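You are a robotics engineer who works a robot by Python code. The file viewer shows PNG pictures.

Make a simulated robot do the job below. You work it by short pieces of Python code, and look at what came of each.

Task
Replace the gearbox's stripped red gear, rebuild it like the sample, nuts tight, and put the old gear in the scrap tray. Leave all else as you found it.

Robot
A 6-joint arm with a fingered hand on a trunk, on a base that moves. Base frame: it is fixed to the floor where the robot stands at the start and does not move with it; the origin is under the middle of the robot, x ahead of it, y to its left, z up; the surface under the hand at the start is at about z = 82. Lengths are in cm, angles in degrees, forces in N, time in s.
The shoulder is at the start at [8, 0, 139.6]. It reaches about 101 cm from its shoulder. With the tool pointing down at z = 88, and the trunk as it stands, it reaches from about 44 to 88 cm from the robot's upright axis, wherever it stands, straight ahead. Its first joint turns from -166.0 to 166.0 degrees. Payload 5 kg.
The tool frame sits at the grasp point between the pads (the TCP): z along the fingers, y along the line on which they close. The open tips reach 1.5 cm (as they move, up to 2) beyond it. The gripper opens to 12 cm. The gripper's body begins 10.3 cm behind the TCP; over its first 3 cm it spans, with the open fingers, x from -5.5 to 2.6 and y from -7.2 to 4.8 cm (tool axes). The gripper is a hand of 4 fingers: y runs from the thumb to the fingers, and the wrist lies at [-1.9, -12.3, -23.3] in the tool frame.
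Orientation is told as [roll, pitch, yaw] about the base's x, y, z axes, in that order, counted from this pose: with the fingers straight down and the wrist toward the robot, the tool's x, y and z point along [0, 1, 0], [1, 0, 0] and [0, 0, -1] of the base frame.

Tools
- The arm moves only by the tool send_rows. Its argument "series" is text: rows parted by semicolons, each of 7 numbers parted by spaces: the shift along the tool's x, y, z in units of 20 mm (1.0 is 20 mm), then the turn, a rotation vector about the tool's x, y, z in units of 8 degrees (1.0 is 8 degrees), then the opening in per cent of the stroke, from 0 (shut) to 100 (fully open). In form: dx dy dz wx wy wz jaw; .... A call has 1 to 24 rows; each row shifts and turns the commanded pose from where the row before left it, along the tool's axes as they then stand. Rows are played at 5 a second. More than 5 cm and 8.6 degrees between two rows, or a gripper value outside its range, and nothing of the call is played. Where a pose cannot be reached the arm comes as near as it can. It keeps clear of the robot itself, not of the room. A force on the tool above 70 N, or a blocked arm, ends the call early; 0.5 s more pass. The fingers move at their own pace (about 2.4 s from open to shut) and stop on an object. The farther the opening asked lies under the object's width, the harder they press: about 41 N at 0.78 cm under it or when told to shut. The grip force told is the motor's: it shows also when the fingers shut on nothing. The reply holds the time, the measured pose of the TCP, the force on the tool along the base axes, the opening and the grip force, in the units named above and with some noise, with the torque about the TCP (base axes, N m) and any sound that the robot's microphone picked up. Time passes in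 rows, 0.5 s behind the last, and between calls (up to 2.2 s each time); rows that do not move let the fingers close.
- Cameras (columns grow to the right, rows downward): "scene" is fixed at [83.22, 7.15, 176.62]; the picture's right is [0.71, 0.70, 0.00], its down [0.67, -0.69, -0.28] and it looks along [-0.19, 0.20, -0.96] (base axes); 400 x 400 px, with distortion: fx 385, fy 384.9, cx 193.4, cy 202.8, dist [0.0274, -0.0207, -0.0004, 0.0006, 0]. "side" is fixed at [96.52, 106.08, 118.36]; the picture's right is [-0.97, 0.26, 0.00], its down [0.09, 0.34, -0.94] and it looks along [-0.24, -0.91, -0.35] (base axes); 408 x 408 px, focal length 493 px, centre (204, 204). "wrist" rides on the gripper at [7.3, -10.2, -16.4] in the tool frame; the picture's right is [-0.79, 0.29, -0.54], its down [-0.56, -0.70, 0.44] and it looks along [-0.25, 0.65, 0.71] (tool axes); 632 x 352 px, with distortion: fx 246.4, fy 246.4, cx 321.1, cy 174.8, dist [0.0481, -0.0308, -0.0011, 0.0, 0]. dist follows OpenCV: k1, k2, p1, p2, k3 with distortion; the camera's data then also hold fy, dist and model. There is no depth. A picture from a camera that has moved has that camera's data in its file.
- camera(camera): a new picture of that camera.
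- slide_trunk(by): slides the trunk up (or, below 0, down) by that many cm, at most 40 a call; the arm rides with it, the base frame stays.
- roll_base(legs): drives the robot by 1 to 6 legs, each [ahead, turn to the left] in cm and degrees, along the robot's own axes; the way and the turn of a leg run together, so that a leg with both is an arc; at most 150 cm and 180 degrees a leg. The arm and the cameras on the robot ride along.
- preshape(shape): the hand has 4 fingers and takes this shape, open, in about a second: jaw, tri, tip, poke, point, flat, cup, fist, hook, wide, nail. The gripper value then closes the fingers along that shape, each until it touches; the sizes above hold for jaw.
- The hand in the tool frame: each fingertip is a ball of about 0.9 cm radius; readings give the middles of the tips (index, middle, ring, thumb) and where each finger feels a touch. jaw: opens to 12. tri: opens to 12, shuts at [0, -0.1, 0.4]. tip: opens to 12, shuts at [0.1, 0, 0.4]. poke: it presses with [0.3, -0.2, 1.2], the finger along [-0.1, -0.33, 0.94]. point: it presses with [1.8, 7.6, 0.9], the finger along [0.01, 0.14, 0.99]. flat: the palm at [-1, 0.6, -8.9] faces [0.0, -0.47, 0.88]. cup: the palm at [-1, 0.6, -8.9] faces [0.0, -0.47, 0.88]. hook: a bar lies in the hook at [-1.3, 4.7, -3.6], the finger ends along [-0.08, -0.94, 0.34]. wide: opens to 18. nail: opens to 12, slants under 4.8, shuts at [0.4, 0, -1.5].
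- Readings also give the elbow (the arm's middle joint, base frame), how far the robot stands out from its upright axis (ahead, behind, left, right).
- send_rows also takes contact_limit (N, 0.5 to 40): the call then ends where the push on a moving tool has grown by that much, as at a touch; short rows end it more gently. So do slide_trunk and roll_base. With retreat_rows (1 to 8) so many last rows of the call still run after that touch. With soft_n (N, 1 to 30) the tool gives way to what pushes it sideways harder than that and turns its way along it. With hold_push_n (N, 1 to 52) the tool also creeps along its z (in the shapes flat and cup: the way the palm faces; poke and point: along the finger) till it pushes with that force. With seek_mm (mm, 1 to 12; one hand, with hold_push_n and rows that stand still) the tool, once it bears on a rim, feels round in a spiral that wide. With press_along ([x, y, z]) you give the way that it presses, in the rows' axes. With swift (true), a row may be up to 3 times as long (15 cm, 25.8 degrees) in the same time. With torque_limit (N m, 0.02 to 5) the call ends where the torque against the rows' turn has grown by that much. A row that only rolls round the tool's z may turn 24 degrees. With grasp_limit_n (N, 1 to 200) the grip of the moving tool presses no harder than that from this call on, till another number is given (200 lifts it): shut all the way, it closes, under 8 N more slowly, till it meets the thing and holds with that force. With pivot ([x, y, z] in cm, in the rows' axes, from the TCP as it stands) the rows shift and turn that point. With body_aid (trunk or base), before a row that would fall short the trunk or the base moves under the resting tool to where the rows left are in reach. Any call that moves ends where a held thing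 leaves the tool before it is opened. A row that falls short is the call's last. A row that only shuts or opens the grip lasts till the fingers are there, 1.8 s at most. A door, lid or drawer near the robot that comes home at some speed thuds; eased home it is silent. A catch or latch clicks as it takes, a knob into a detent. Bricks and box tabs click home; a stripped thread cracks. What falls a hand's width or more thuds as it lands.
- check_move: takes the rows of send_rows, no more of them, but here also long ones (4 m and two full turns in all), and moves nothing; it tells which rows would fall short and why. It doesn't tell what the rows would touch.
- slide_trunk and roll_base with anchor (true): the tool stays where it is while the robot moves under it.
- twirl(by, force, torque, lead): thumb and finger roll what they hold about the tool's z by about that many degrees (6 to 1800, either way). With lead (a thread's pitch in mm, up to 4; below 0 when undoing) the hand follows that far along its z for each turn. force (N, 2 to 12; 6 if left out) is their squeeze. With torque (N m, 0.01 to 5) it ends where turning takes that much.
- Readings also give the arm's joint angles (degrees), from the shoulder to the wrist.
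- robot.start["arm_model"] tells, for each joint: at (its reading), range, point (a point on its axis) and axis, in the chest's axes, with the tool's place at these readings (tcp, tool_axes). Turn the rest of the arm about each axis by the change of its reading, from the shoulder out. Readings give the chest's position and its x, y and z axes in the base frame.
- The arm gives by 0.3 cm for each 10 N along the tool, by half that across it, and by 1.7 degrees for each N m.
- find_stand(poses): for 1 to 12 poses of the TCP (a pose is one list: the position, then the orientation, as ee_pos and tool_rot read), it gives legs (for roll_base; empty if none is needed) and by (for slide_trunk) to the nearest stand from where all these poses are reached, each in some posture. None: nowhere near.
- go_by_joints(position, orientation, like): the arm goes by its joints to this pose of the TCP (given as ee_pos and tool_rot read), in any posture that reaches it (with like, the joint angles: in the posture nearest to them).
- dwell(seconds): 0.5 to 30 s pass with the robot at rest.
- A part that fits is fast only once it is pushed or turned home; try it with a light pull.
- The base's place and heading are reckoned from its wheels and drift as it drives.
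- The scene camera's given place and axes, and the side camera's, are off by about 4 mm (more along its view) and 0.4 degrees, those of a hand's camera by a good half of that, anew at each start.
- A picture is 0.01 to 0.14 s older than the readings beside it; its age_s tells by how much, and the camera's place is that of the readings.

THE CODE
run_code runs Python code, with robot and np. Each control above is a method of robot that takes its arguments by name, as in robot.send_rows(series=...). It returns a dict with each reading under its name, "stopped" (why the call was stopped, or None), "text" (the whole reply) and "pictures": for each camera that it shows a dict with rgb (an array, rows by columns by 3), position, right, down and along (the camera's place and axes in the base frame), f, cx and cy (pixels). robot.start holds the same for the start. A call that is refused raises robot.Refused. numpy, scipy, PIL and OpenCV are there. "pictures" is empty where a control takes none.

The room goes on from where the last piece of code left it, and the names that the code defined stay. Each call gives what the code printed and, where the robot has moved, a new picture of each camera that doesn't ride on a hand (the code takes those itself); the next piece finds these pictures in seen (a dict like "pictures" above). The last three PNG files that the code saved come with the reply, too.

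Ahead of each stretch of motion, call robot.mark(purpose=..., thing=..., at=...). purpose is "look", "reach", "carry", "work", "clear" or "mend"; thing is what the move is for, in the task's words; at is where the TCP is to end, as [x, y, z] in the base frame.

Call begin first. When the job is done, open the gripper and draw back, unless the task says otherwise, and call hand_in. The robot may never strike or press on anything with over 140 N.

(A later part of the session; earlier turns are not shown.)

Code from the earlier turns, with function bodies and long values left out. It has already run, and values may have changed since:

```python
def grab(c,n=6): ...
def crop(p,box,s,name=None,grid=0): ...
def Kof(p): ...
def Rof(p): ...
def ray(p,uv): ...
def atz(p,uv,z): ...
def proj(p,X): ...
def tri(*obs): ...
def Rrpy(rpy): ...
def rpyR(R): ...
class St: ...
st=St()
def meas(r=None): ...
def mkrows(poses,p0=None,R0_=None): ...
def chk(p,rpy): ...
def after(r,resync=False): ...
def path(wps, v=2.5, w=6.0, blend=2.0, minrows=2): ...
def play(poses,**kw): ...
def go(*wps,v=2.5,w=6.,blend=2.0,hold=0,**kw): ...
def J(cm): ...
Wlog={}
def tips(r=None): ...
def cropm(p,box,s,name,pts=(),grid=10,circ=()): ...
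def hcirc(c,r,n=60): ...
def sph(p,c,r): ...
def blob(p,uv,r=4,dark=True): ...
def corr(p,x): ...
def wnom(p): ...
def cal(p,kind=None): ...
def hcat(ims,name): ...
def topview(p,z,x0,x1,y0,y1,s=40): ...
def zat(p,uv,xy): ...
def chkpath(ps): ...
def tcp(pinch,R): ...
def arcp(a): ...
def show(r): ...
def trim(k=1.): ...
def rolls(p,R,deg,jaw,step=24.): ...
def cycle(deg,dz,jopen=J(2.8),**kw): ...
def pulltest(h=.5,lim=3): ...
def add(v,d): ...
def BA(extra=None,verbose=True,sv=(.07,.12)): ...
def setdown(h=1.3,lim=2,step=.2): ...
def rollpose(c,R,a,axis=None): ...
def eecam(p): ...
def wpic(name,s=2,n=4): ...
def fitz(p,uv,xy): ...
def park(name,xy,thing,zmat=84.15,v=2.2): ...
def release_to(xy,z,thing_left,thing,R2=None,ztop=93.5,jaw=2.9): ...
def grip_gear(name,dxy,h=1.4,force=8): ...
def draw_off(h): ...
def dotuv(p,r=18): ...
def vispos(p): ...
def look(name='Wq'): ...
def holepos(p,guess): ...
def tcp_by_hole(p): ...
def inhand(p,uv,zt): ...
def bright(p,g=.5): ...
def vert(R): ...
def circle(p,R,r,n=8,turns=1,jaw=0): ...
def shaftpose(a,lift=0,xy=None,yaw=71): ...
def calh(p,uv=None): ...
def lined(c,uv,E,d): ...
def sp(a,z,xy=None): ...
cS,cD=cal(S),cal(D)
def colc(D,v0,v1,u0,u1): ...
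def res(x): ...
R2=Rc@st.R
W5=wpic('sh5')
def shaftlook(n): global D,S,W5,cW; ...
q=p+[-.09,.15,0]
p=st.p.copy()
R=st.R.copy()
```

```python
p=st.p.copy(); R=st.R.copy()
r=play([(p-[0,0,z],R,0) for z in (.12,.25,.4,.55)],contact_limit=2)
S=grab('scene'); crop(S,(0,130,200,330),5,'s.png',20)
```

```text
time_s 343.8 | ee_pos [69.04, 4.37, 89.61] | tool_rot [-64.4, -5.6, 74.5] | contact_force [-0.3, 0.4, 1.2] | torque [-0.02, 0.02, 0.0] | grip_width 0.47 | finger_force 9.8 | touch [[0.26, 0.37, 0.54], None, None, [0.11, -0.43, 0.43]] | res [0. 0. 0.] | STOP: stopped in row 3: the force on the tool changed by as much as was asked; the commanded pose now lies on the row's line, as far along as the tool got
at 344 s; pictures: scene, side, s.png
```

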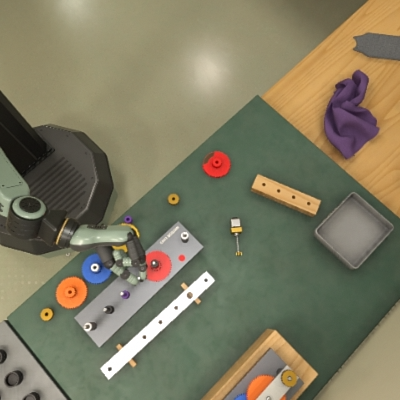

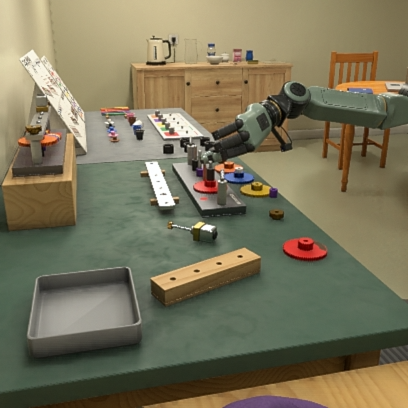

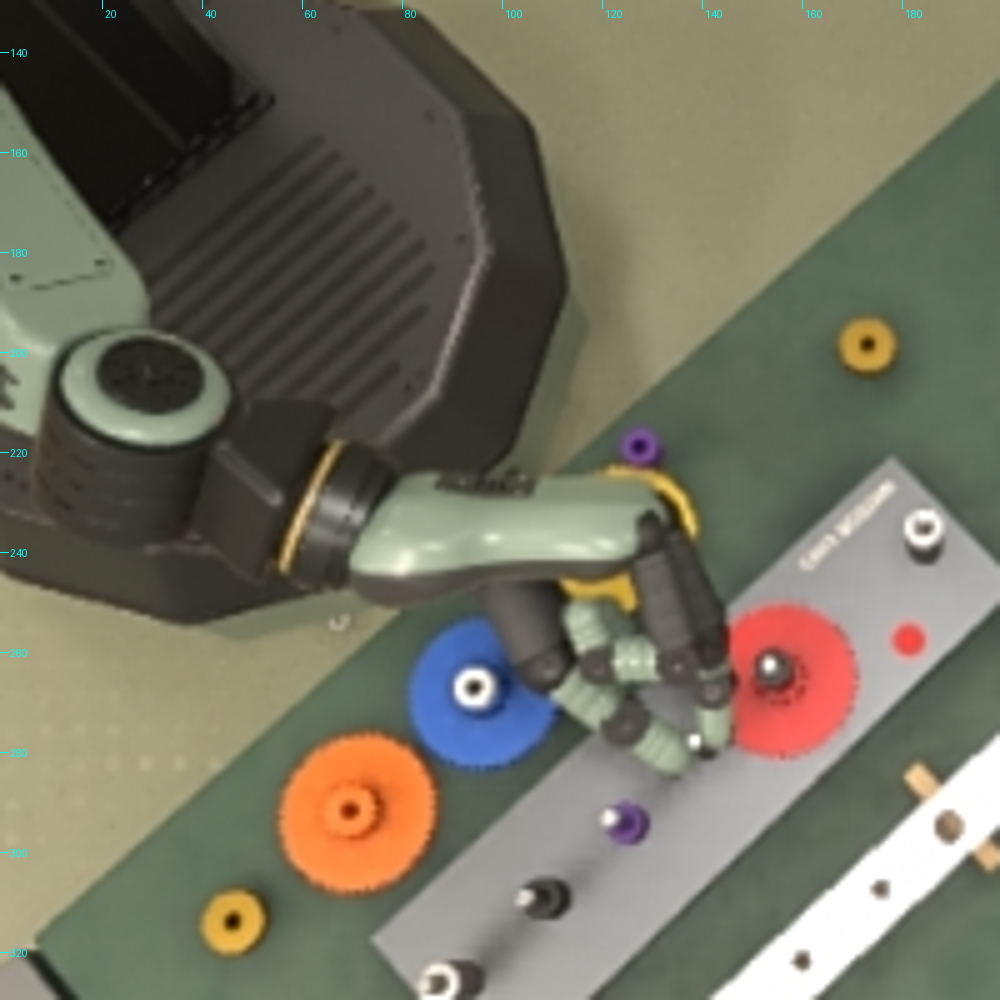

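```python
cS=cal(S); uv=blob(S,(67,254),4,dark=False); G0=atz(cS,uv,.7); print(uv,G0)
for yw in (0,-15,30,60):
    print(yw,robot.find_stand(poses=[[float(G0[0]),float(G0[1]),0.3,0,0,yw],[float(G0[0]),float(G0[1]),10,0,0,yw]])['text'][:400])
for b in (25,30):
  for dz in (55,62,66):
    print(b,dz,chk((G0[0]+b,G0[1],dz),(0,0,0))[:150].split('\n')[0])
print('chair leg',atz(cD,(344,191),0),'table leg',atz(cD,(345,190),0))
```

```text
(np.float64(67.21), np.float64(255.0)) [ 24.52837498 -14.42707949   0.7       ]
0 legs: [[0.0, -26.6], [-16.77, 0.0], [0.0, 56.6]]
by: -60.0
-15 legs: None
by: None
30 legs: None
by: None
60 legs: [[0.0, 63.4], [16.77, 0.0], [0.0, -63.4]]
by: -60.0
25 55 every row is in reach
25 62 every row is in reach
25 66 every row is in reach
30 55 every row is in reach
30 62 every row is in reach
30 66 every row is in reach
chair leg [ -89.13837744 -194.92919304    0.        ] table leg [-9.09823094e+01 -1.96725643e+02 -1.42108547e-14]
at 344 s; pictures: scene, side
```

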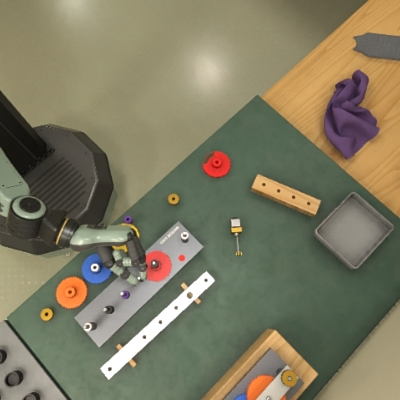

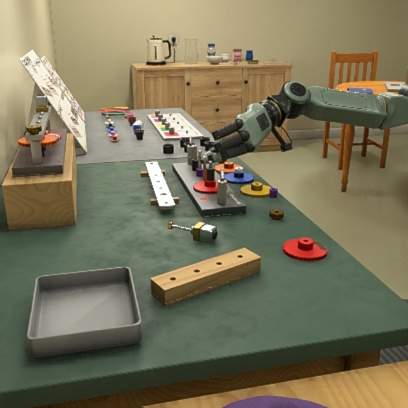

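```python
p,R=st.p.copy(),R2.copy(); st.R=R2.copy()
robot.mark(purpose='clear',thing='shaft of the yellow gear',at=[56,-12,98])
play([(p,R,J(2.2))])
ps=path([(p+[-1.8,.3,3.2],R,J(2.4)),((63,-1,97),(-35,-3,50),J(2.7)),((54,-13,99),(0,0,0),J(3))],v=2.5,w=6.5,blend=2)
print(len(ps),chkpath(ps)); r=play(ps)
S=grab('scene'); D=grab('side')
crop(S,(60,200,200,340),7,'s.png',10); crop(D,(170,130,280,210),9,'d.png',10)
```

```text
time_s 345.4 | ee_pos [69.03, 4.31, 89.66] | tool_rot [-64.4, -5.5, 74.5] | contact_force [0.1, -0.1, 0.6] | mean force [-0.22, -0.03, 0.3] | torque [0.01, -0.02, -0.01] | grip_width 2.26 | finger_force 0.0 | res [-0.01 -0.06  0.05] | STOP: None
18 every row is in reach
time_s 349.5 | ee_pos [53.94, -12.92, 99.02] | tool_rot [0.2, -0.2, 0.0] | contact_force [-0.5, -0.2, -0.3] | torque [0.01, 0.01, -0.01] | grip_width 2.95 | finger_force 0.1 | res [-0.06  0.08  0.02] | STOP: None
at 349 s; pictures: scene, side, s.png, d.png
```

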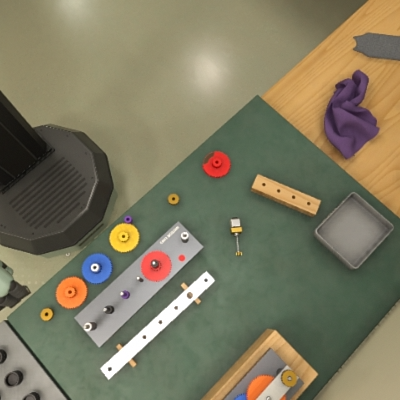

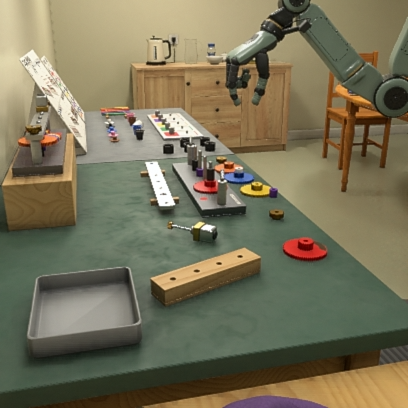

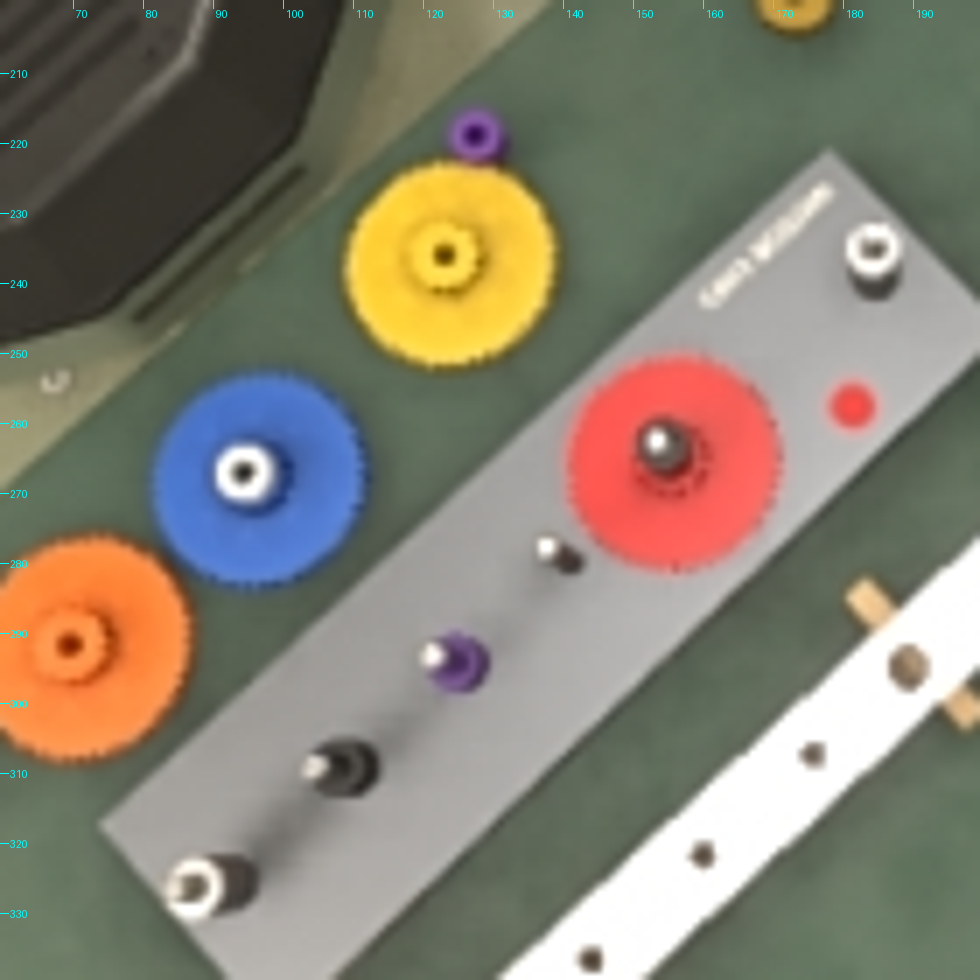

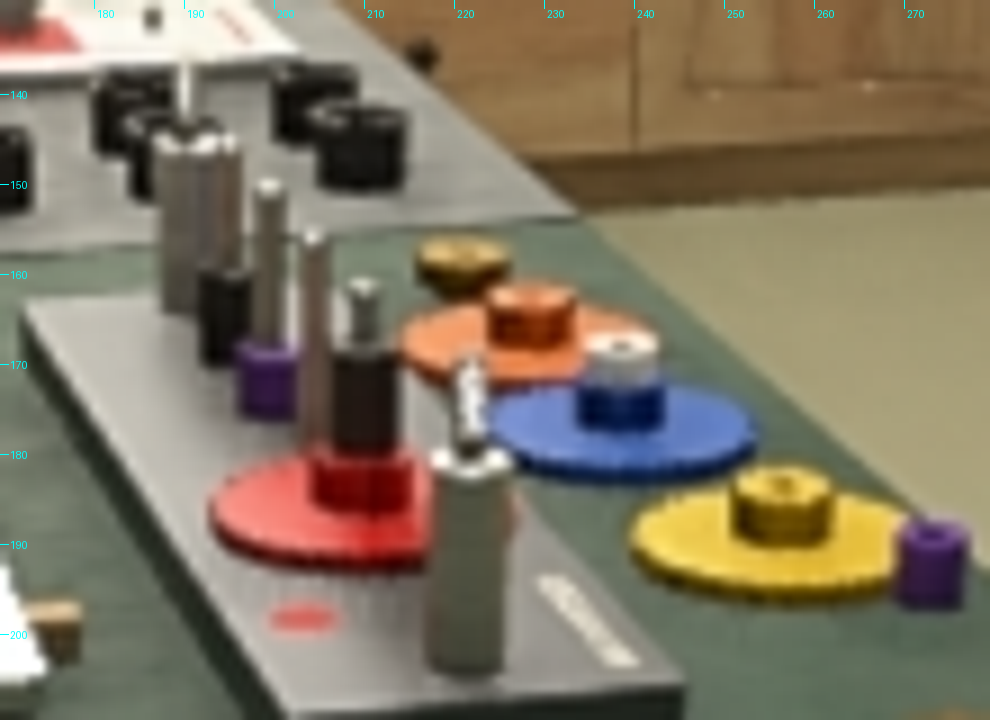

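```python
Sref,Dref=S,D
robot.mark(purpose='mend',thing='grey spacer on the floor',at=[26,-13,99])
r=after(robot.roll_base(legs=[[-28,0]]),resync=True); print(r['text'])
W=wpic('fl0'); S=grab('scene'); crop(S,(0,150,160,310),6,'s.png',20)
```

```text
time_s 351.7 | ee_pos [26.27, -12.72, 98.96] | tool_rot [-0.1, 0.2, 0.2] | contact_force [1.0, 0.8, -0.6] | torque [0.01, 0.02, -0.02] | grip_width 2.97 | finger_force 0.1 | res [0. 0. 0.] | STOP: None
time_s: 351.7
ee_pos: [26.27, -12.72, 98.96]
tool_rot: [-0.1, 0.2, 0.2]
contact_force: [1.0, 0.8, -0.6]
torque: [0.01, 0.02, -0.02]
grip_width: 2.97
finger_force: 0.1
shape: tip
fingertips: [[0.15, 2.37, 0.52], [-1.13, -0.43, -5.63], [-3.26, -0.74, -6.65], [-0.11, -2.47, 0.31]]
joint angles: [23.8, 10.0, 0.0, 127.2, 14.4, -102.3, -16.4]
elbow: [-9.92, -4.5, 100.09]
trunk travel left (down, up): [-67.5, 16.5]
robot x, y, heading: [-28.01, 0.03, 0.2]
stands out: [59.6, 29.6, 33.8, 33.8]
chest position: [-27.77, -0.16, 139.67]
chest axes: [[1.0, 0.0028, -0.0016], [-0.0028, 1.0, 0.0001], [0.0016, -0.0001, 1.0]]
at 352 s; pictures: scene, side, w.png, s.png
```

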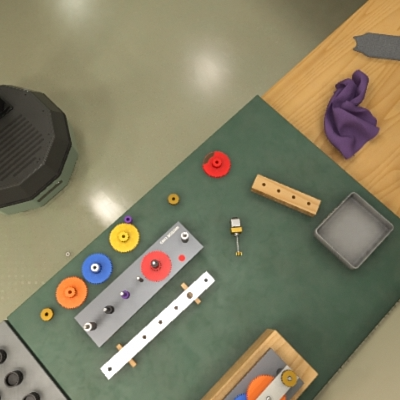

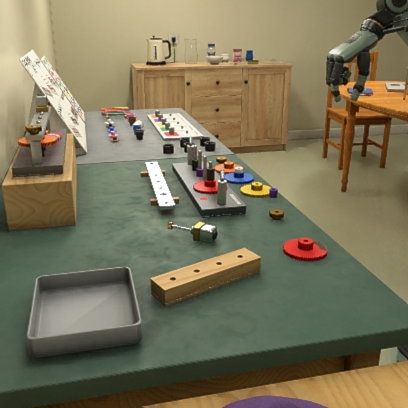

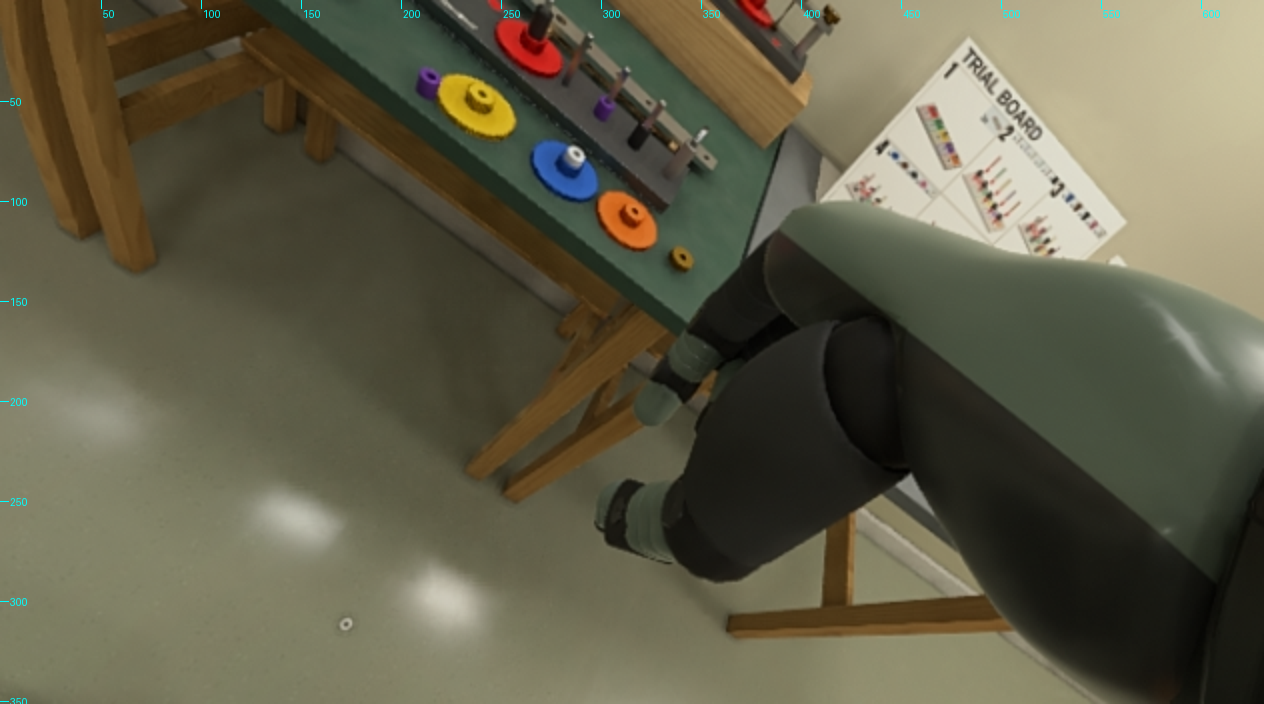

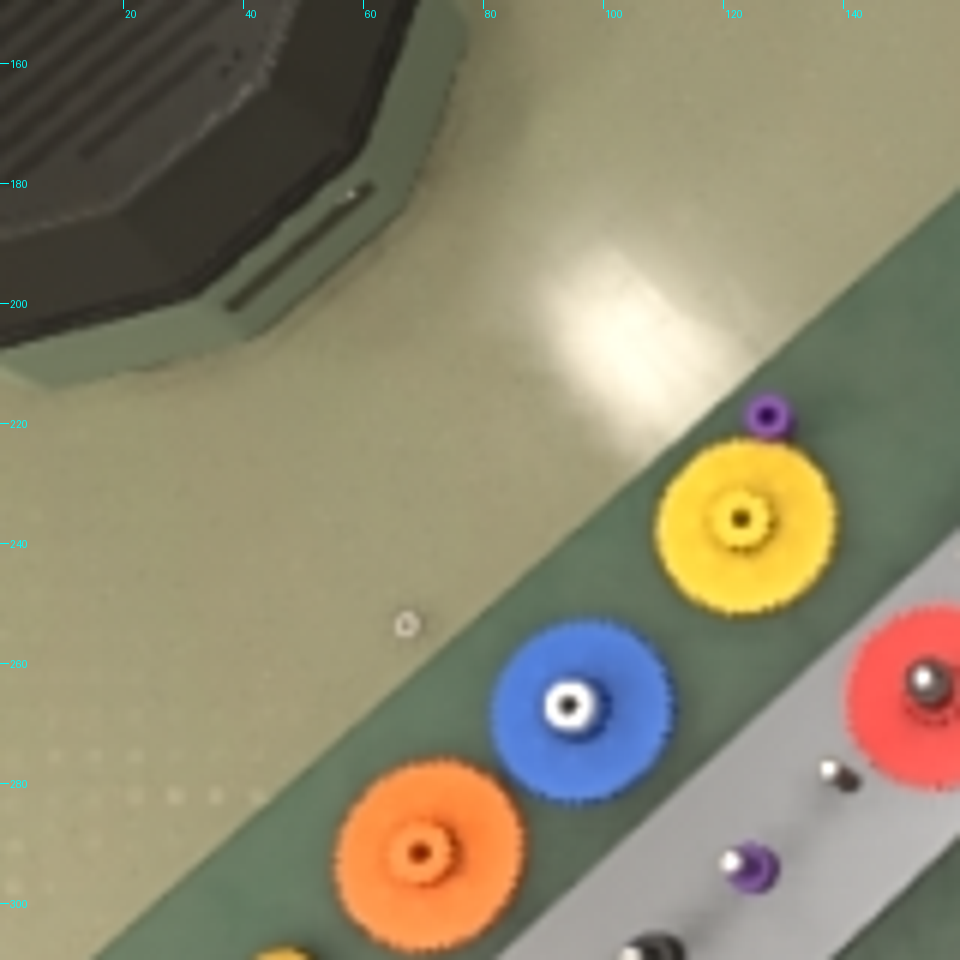

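```python
print('from wrist',atz(cal(W),(172.5,311.5),.9),'scene',atz(cal(S),(67.2,253.5),.9))
robot.mark(purpose='mend',thing='grey spacer on the floor',at=[26,-13,37])
after(robot.slide_trunk(by=-40),resync=True)
r=after(robot.slide_trunk(by=-22),resync=True)
r=after(robot.preshape(shape='nail')); st.jaw=100; print(r['text'])
W=wpic('fl1')
```

```text
from wrist [ 24.3469623  -13.99712082   0.9       ] scene [ 24.06367912 -13.96282653   0.9       ]
time_s 357.0 | ee_pos [26.02, -12.88, 59.12] | tool_rot [-0.1, 0.1, 0.2] | contact_force [0.4, 0.3, -0.3] | torque [0.0, 0.01, 0.01] | grip_width 2.97 | finger_force 0.0 | res [0. 0. 0.] | STOP: None
time_s 360.3 | ee_pos [26.06, -12.77, 37.21] | tool_rot [-0.1, 0.1, 0.2] | contact_force [-0.2, -0.1, -0.2] | torque [-0.02, -0.02, 0.0] | grip_width 2.97 | finger_force 0.1 | res [0. 0. 0.] | STOP: None
time_s 361.2 | ee_pos [26.05, -12.77, 37.17] | tool_rot [-0.1, 0.1, 0.2] | contact_force [-0.1, -0.6, -0.2] | torque [-0.03, -0.02, 0.0] | grip_width 10.67 | finger_force 0.0 | res [-0.01  0.   -0.04] | STOP: None
time_s: 361.2
ee_pos: [26.05, -12.77, 37.17]
tool_rot: [-0.1, 0.1, 0.2]
contact_force: [-0.1, -0.6, -0.2]
torque: [-0.03, -0.02, 0.0]
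grip_width: 10.67
finger_force: 0.0
shape: nail
fingertips: [[0.02, 6.76, 0.31], [-1.13, -0.43, -5.63], [-3.26, -0.74, -6.65], [0.07, -6.88, 0.26]]
joint angles: [23.8, 10.0, 0.0, 127.0, 14.4, -102.2, -16.4]
elbow: [-9.84, -4.33, 38.34]
trunk travel left (down, up): [-5.5, 78.5]
robot x, y, heading: [-28.0, 0.03, 0.2]
stands out: [61.9, 29.6, 33.8, 33.8]
chest position: [-27.81, -0.05, 77.67]
chest axes: [[1.0, 0.0029, 0.0], [-0.0029, 1.0, 0.0], [0.0, 0.0, 1.0]]
at 362 s; pictures: scene, side, w.png
```

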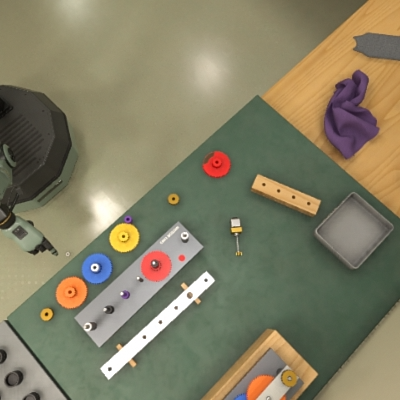

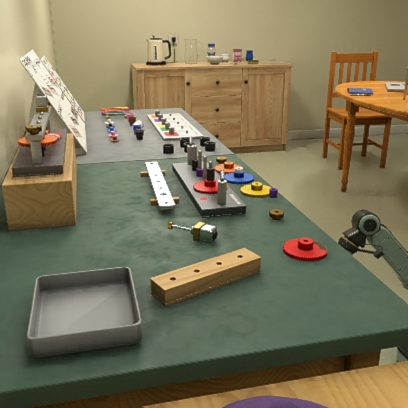

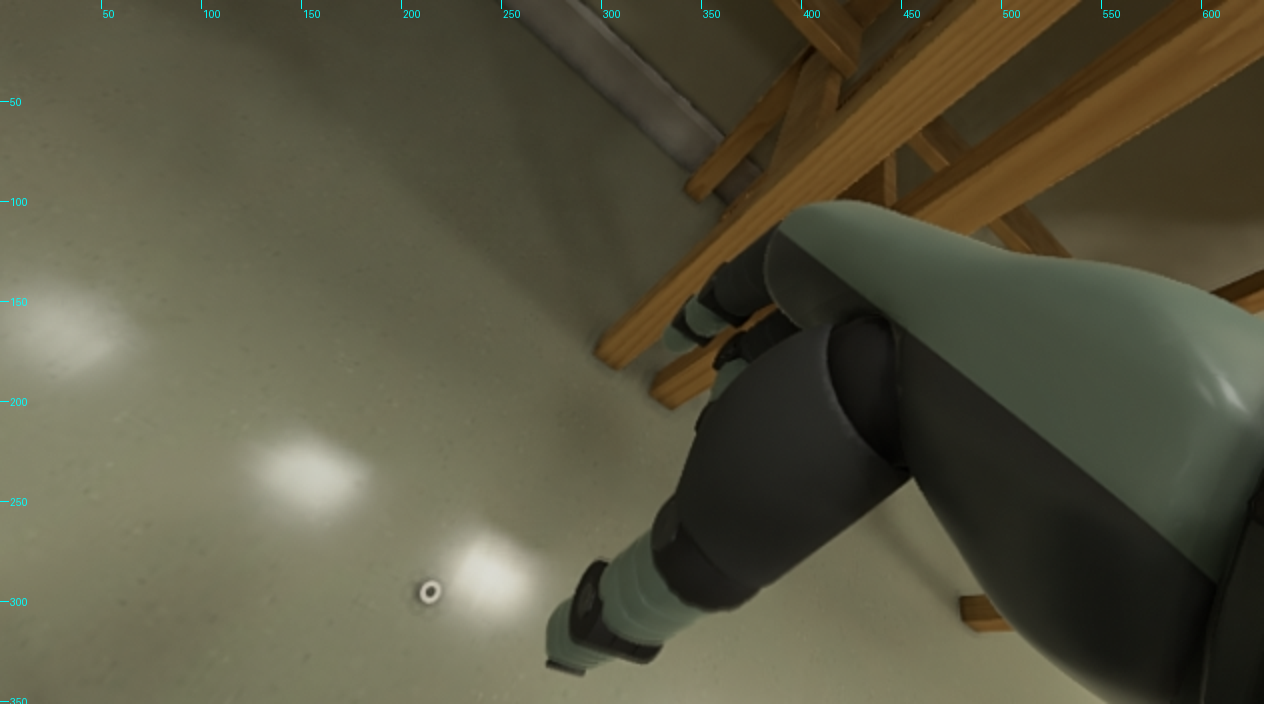

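```python
G1=atz(cal(W),(214.6,295.3),.9); print(G1)
Rn=Rrpy((0,0,0))
robot.mark(purpose='mend',thing='grey spacer on the floor',at=[float(G1[0]),float(G1[1]-.3),0.5])
ps=path([((G1[0],G1[1]-.3,20),Rn,J(2.8)),((G1[0],G1[1]-.3,4.5),Rn,J(2.8))],v=3,blend=3); ps=[(p,R,J(2.8)) for p,R,j in ps]
print(chkpath(ps+[(np.array([G1[0],G1[1]-.3,-1]),Rn,J(2.8))]))
r=play(ps); print(r['fingertips'])
W=wpic('fl2'); crop(bright(W,.8),(260,190,360,290),9,'a.png',10)
```

```text
[ 24.37376726 -14.10908511   0.9       ]
would fall short: row 13, 14 (row 13: the arm would meet the robot's body; short by 0.5 cm and 0.0 degrees; the last pose is in reach with the trunk moved by 10.0 cm; with body_aid the robot looks for a place from which the rows are in reach)
time_s 364.7 | ee_pos [24.43, -14.18, 4.91] | tool_rot [0.0, 0.1, 0.2] | contact_force [-0.6, -0.2, -0.1] | torque [0.01, 0.01, 0.0] | grip_width 2.74 | finger_force 0.1 | res [0.06 0.23 0.41] | STOP: None
[[0.37, 2.27, -1.37], [-1.13, -0.43, -5.63], [-3.26, -0.74, -6.65], [0.28, -2.45, -1.75]]
at 365 s; pictures: scene, side, w.png, a.png
```

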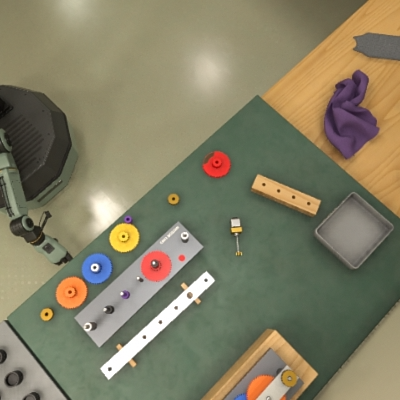

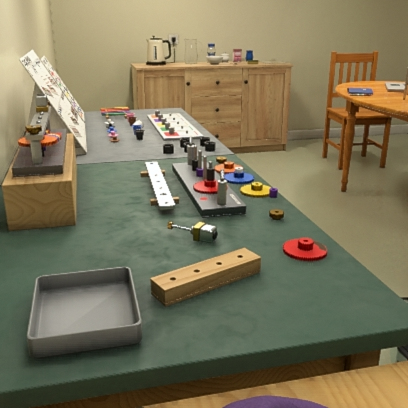

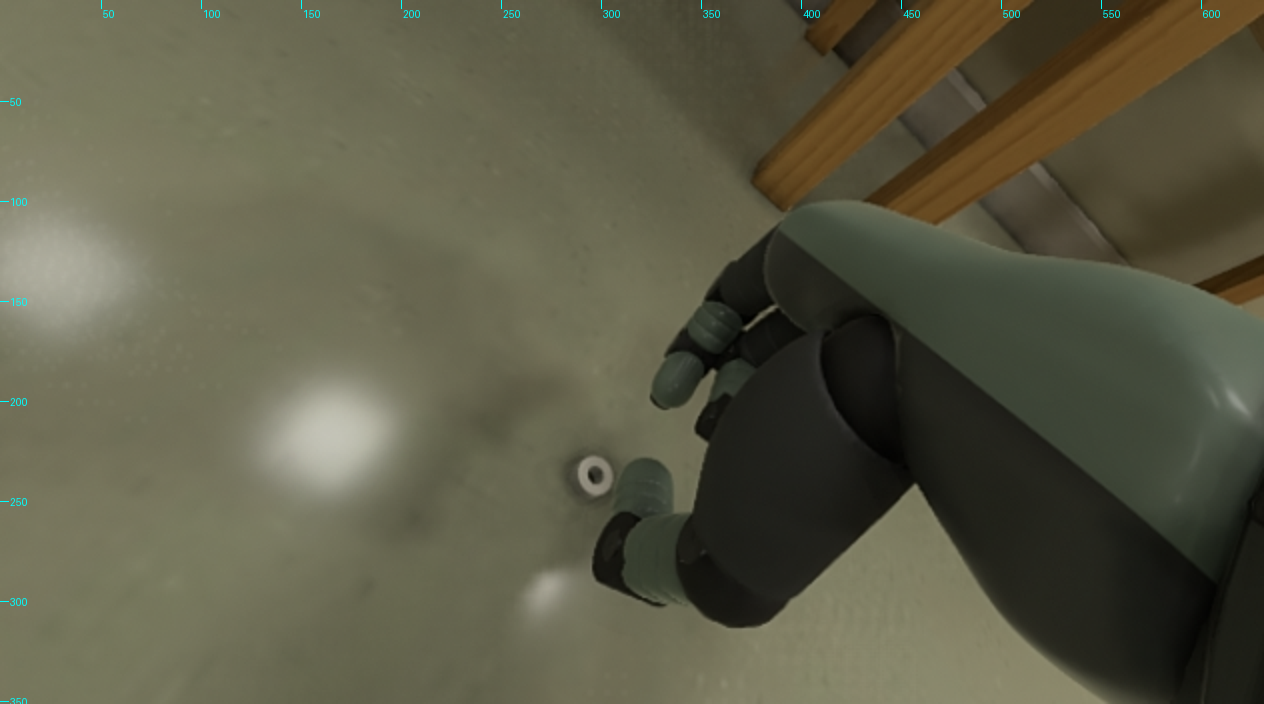

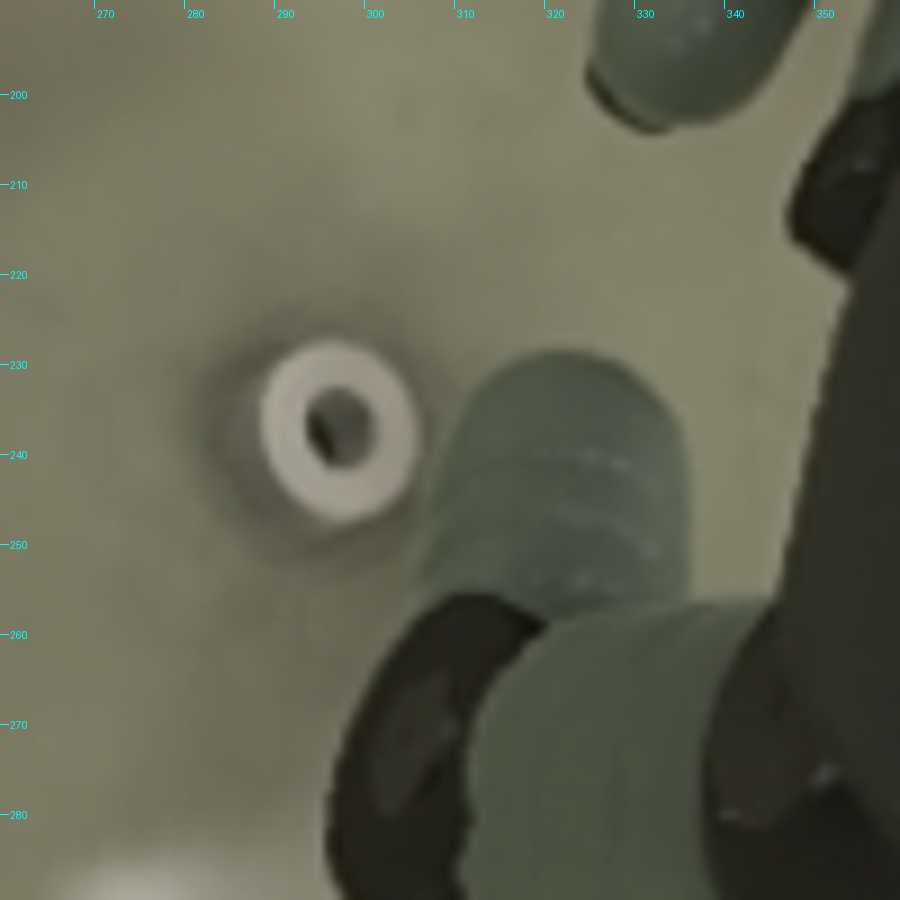

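```python
c=cal(W); G2=atz(c,(297.1,237.2),.9); print(G2, W['ee'][0], np.linalg.norm(atz(c,(297.1,227.2),.9)-atz(c,(297.1,247.3),.9)))
print(tri((cal(Wlog['fl1']),(214.6,295.3)),(c,(297.1,237.2))))
print(robot.check_move(series='0 0 0 0 0 0 23')['text']); print(st.p, tips().round(2))
for rpy in ((0,0,0),(0,0,-15),(0,0,15),(0,0,30),(0,0,45)):
    print(rpy, chk((G2[0],G2[1]-.35,-.9),rpy).split('\n')[0])
print(st.last['text'])
```

```text
[ 24.4017758 -14.1458816   0.9      ] [ 24.45002589 -14.17826017   4.96871816] 1.8767823577042155
(array([ 24.35, -14.1 ,   1.01]), [array([0., 0.]), array([-0.1, -0.1])])
every row is in reach
fingertips at the last pose, as now bent (base frame): [[26.7, -13.9, 6.3], [24.0, -15.4, 10.5], [23.6, -17.6, 11.5], [22.0, -14.0, 6.6]]
[ 24.37376726 -14.40908511   4.5       ] [[ 26.7  -13.8    6.28]
 [ 24.01 -15.31  10.54]
 [ 23.71 -17.44  11.56]
 [ 21.98 -13.91   6.66]]
(0, 0, 0) would fall short: row 1 (row 1: the arm would meet the robot's body; short by 5.4 cm and 0.0 degrees; the last pose is in reach with the trunk moved by 10.0 cm; with body_aid the robot looks for a place from which the rows are in reach)
(0, 0, -15) would fall short: row 1 (row 1: the arm would meet the robot's body; short by 5.4 cm and 15.0 degrees; the last pose is in reach with the trunk moved by 10.0 cm; with body_aid the robot looks for a place from which the rows are in reach)
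(0, 0, 15) would fall short: row 1 (row 1: the arm would meet the robot's body; short by 5.4 cm and 15.0 degrees; the last pose is in reach with the trunk moved by 5.0 cm; with body_aid the robot looks for a place from which the rows are in reach)
(0, 0, 30) would fall short: row 1 (row 1: the arm would meet the robot's body; short by 5.4 cm and 29.0 degrees; the last pose is in reach with the trunk moved by 5.0 cm; with body_aid the robot looks for a place from which the rows are in reach)
(0, 0, 45) would fall short: row 1 (row 1: the arm would meet the robot's body; short by 5.4 cm and 45.0 degrees; another posture of the arm reaches the last pose; with body_aid the robot looks for a place from which the rows are in reach)
time_s: 364.7
ee_pos: [24.43, -14.18, 4.91]
tool_rot: [0.0, 0.1, 0.2]
contact_force: [-0.6, -0.2, -0.1]
torque: [0.01, 0.01, 0.0]
grip_width: 2.74
finger_force: 0.1
shape: nail
fingertips: [[0.37, 2.27, -1.37], [-1.13, -0.43, -5.63], [-3.26, -0.74, -6.65], [0.28, -2.45, -1.75]]
joint angles: [26.9, -1.5, 0.0, 83.3, 20.9, -50.1, -35.9]
elbow: [-17.2, -1.2, 36.8]
out of reach, approached as far as the arm can: row 13 (row 13: the arm would meet the robot's body; short by 0.4 cm and 0.0 degrees)
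joints allow a turn about the tool's z of: [0.0, -110.0]
trunk travel left (down, up): [-5.5, 78.5]
robot x, y, heading: [-28.0, 0.03, 0.2]
stands out: [59.7, 29.6, 33.8, 33.8]
chest position: [-27.81, -0.05, 77.67]
chest axes: [[1.0, 0.0029, 0.0], [-0.0029, 1.0, 0.0], [0.0, 0.0, 1.0]]
at 365 s; pictures: scene, side
```

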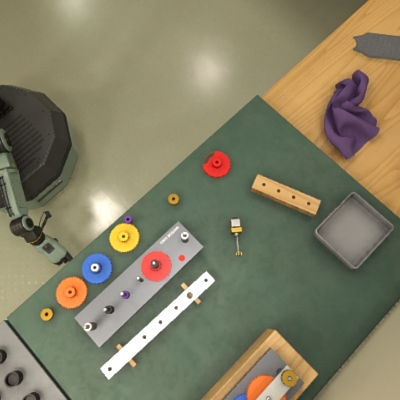

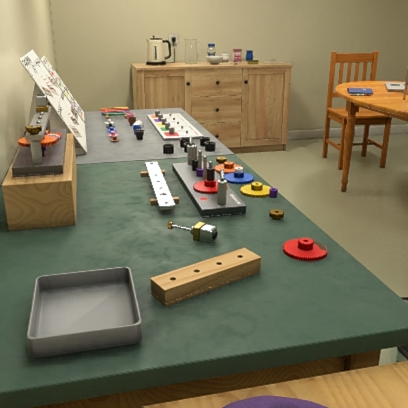

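```python
r=after(robot.slide_trunk(by=10,anchor=True),resync=True); st.jaw=J(2.8)
W=wpic('fl3'); c=cal(W); uv=blob(W,proj(c,G2)[0],4); G3=atz(c,uv,.9); print(uv,G3)
mid=np.array([.33,-.09,0]); tgt=np.r_[G3[:2],0]-Rn@mid; print(tgt)
ps=[(np.r_[tgt[:2],z],Rn,J(2.8)) for z in (4.0,2.8,1.6,.8,.3)]
print(chkpath(ps+[(np.r_[tgt[:2],-1.2],Rn,J(2.8))]))
crop(bright(W,.8),(260,190,360,290),9,'a.png',10)
```

```text
time_s 366.7 | ee_pos [24.4, -14.17, 4.88] | tool_rot [-0.1, 0.2, 0.2] | contact_force [-0.7, -0.5, 0.6] | torque [-0.02, 0.01, 0.01] | grip_width 2.74 | finger_force 0.1 | res [0. 0. 0.] | STOP: None
(np.float64(296.61), np.float64(237.44)) [ 24.30929338 -14.09991573   0.9       ]
[ 24.39929338 -14.42991573   0.        ]
every row is in reach
at 367 s; pictures: scene, side, w.png, a.png
```

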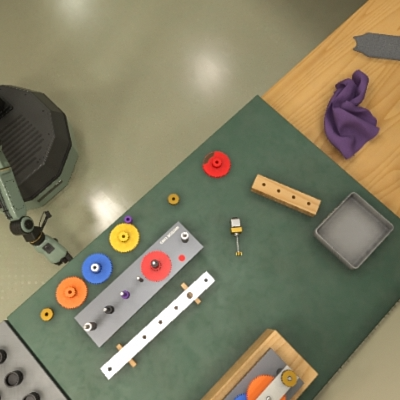

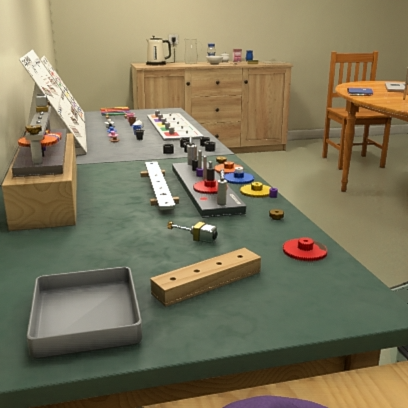

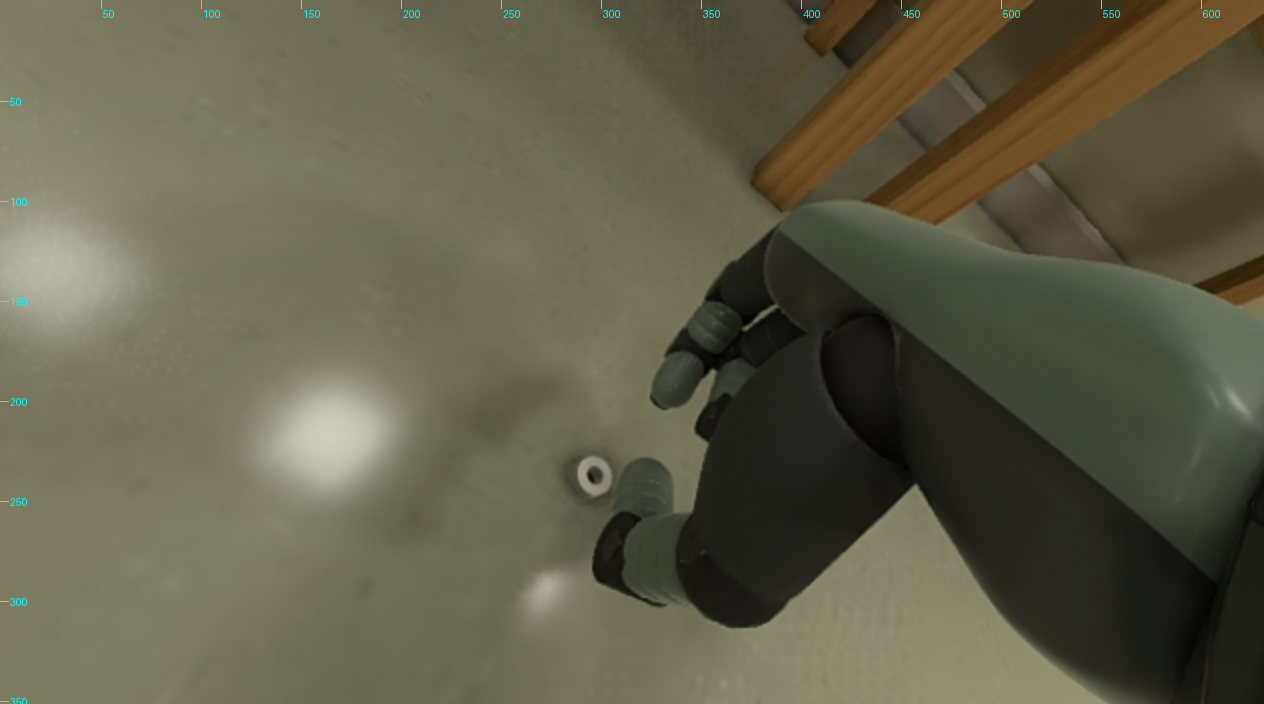

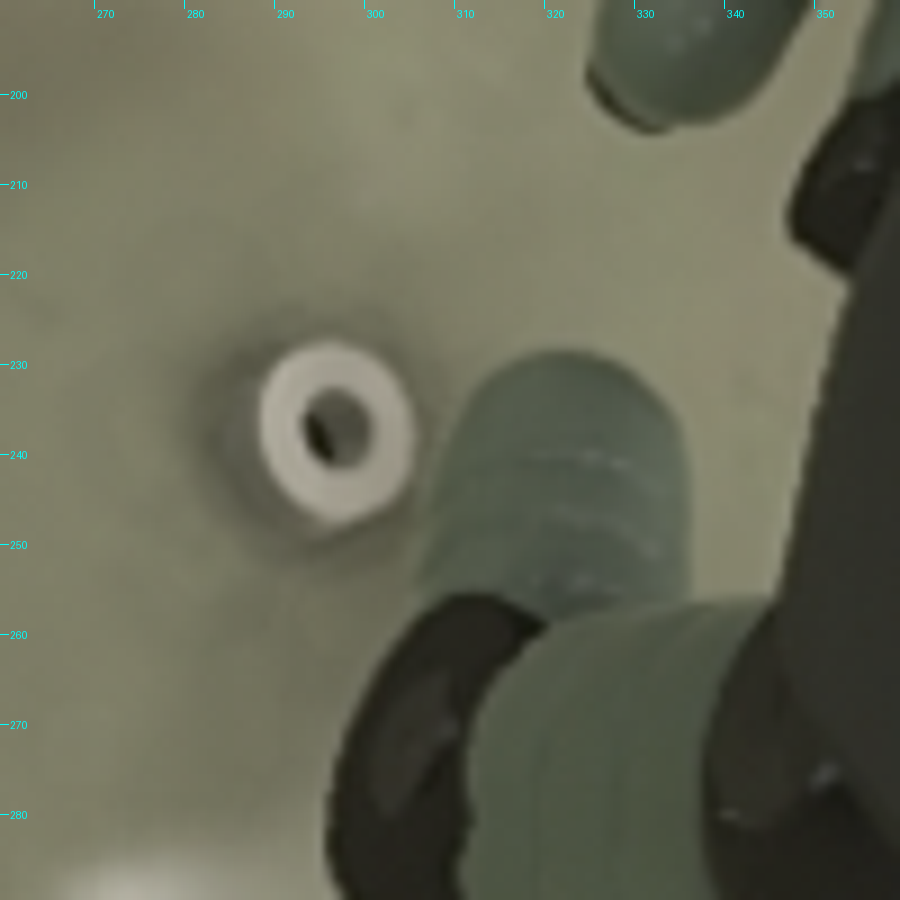

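```python
r=play(ps[:-1]+[(np.r_[tgt[:2],.45],Rn,J(2.8)),(np.r_[tgt[:2],.2],Rn,J(2.8))])
p=st.p.copy()
r=play([(p,Rn,J(2.8))]*6,hold_push_n=3); print(r['fingertips'])
W=wpic('fl4'); c=cal(W); e,Re=W['ee']
cropm(c|{'rgb':bright(W,.8)['rgb']},(290,170,380,270),9,'a.png',pts=[G3]+list(np.array(r['fingertips'])[[0,3]]@Re.T+e),grid=10)
```

```text
time_s 368.4 | ee_pos [24.47, -14.38, 0.15] | tool_rot [0.4, -0.1, -0.3] | contact_force [0.0, -1.1, 1.0] | torque [0.03, 0.04, 0.0] | grip_width 2.74 | finger_force 0.0 | res [ 0.07  0.05 -0.05] | STOP: None
time_s 370.0 | ee_pos [24.34, -14.57, -0.53] | tool_rot [0.4, -0.1, -0.3] | contact_force [-0.4, 0.5, 0.1] | mean force [0.02, -0.21, 0.08] | torque [0.02, -0.01, -0.02] | grip_width 2.74 | finger_force 0.0 | res [0. 0. 0.] | STOP: None
[[0.37, 2.27, -1.37], [-1.13, -0.43, -5.63], [-3.26, -0.74, -6.65], [0.28, -2.45, -1.75]]
at 370 s; pictures: scene, side, w.png, a.png
```

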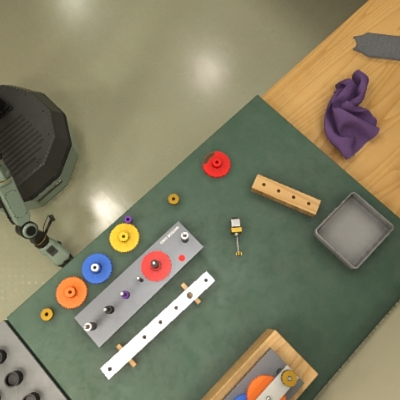

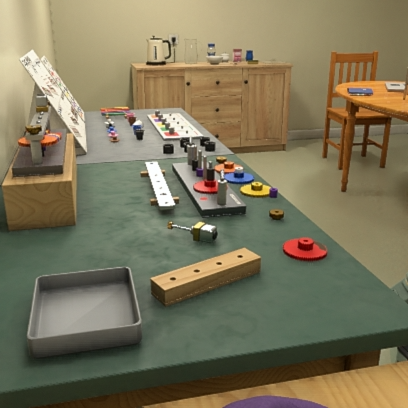

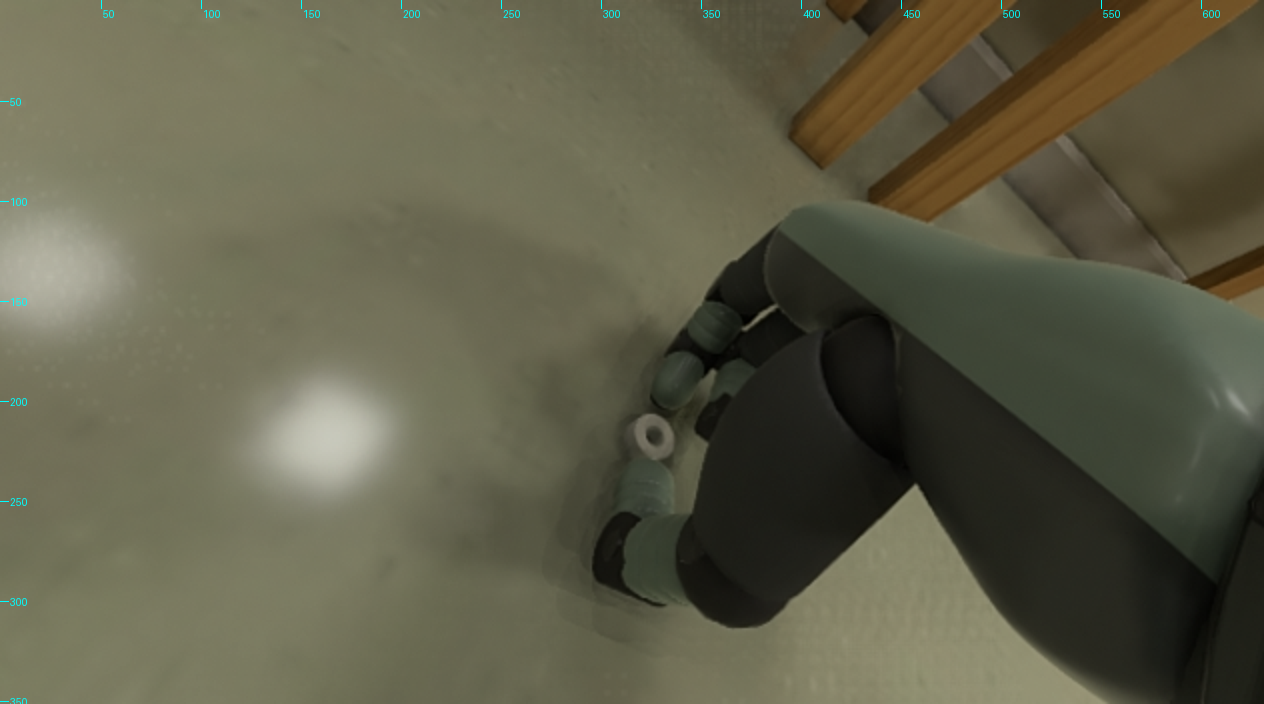

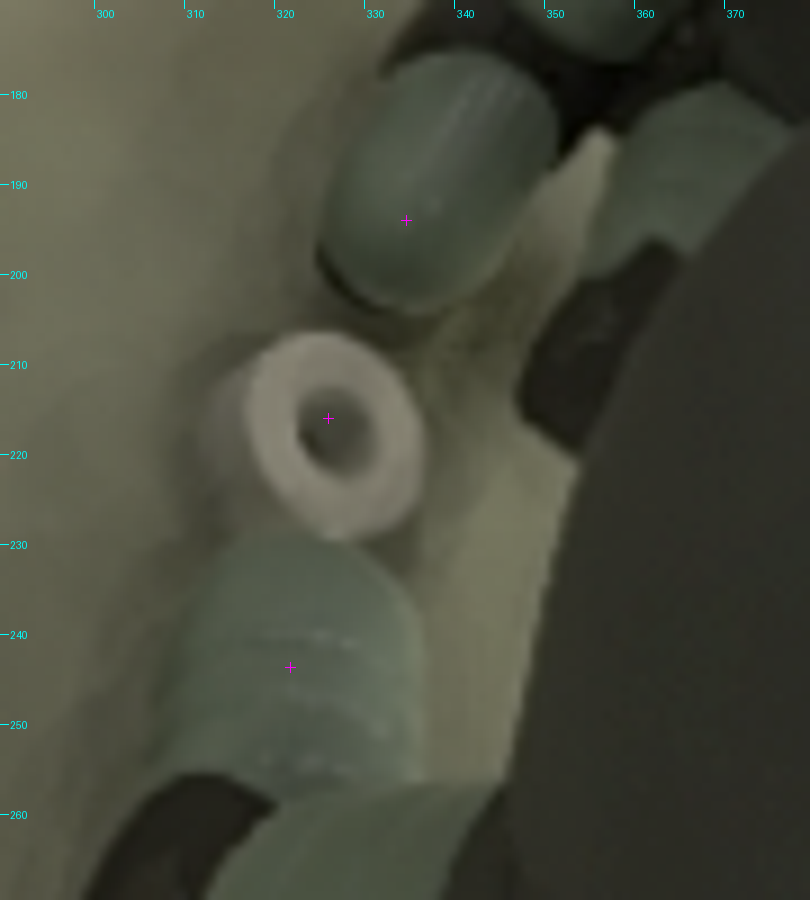

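```python
p,R=st.p.copy(),st.R.copy()
r=play([(p,R,J(2.8))]*3,hold_push_n=3)
p,R=st.p.copy(),st.R.copy()
r=play([(p,R,0)]*3,hold_push_n=3,grasp_limit_n=5); print(r['fingertips'])
W=wpic('fl5'); c=cal(W); e,Re=W['ee']
cropm(c|{'rgb':bright(W,.8)['rgb']},(290,170,380,270),9,'a.png',pts=[G3]+list(np.array(r['fingertips'])[[0,3]]@Re.T+e),grid=10)
```

```text
time_s 370.9 | ee_pos [24.48, -14.43, -0.53] | tool_rot [0.4, -0.2, -0.3] | contact_force [0.5, 0.5, 1.6] | mean force [0.16, 0.15, 2.01] | torque [-0.01, -0.06, 0.03] | grip_width 2.8 | finger_force 0.0 | touch [[0.76, 1.71, -0.64], None, None, None] | res [0. 0. 0.] | STOP: None
time_s 372.6 | ee_pos [24.5, -14.44, -0.55] | tool_rot [0.4, -0.2, -0.4] | contact_force [1.3, -1.9, 2.8] | mean force [1.38, -0.39, 3.14] | torque [0.04, -0.04, -0.01] | grip_width 1.24 | finger_force 5.1 | touch [[0.58, 0.86, -1.05], None, None, [0.32, -0.98, -1.45]] | res [0. 0. 0.] | STOP: None
[[0.39, 1.36, -1.52], [-1.09, -0.46, -6.25], [-3.21, -0.8, -7.16], [0.3, -1.84, -1.77]]
at 373 s; pictures: scene, side, w.png, a.png
```

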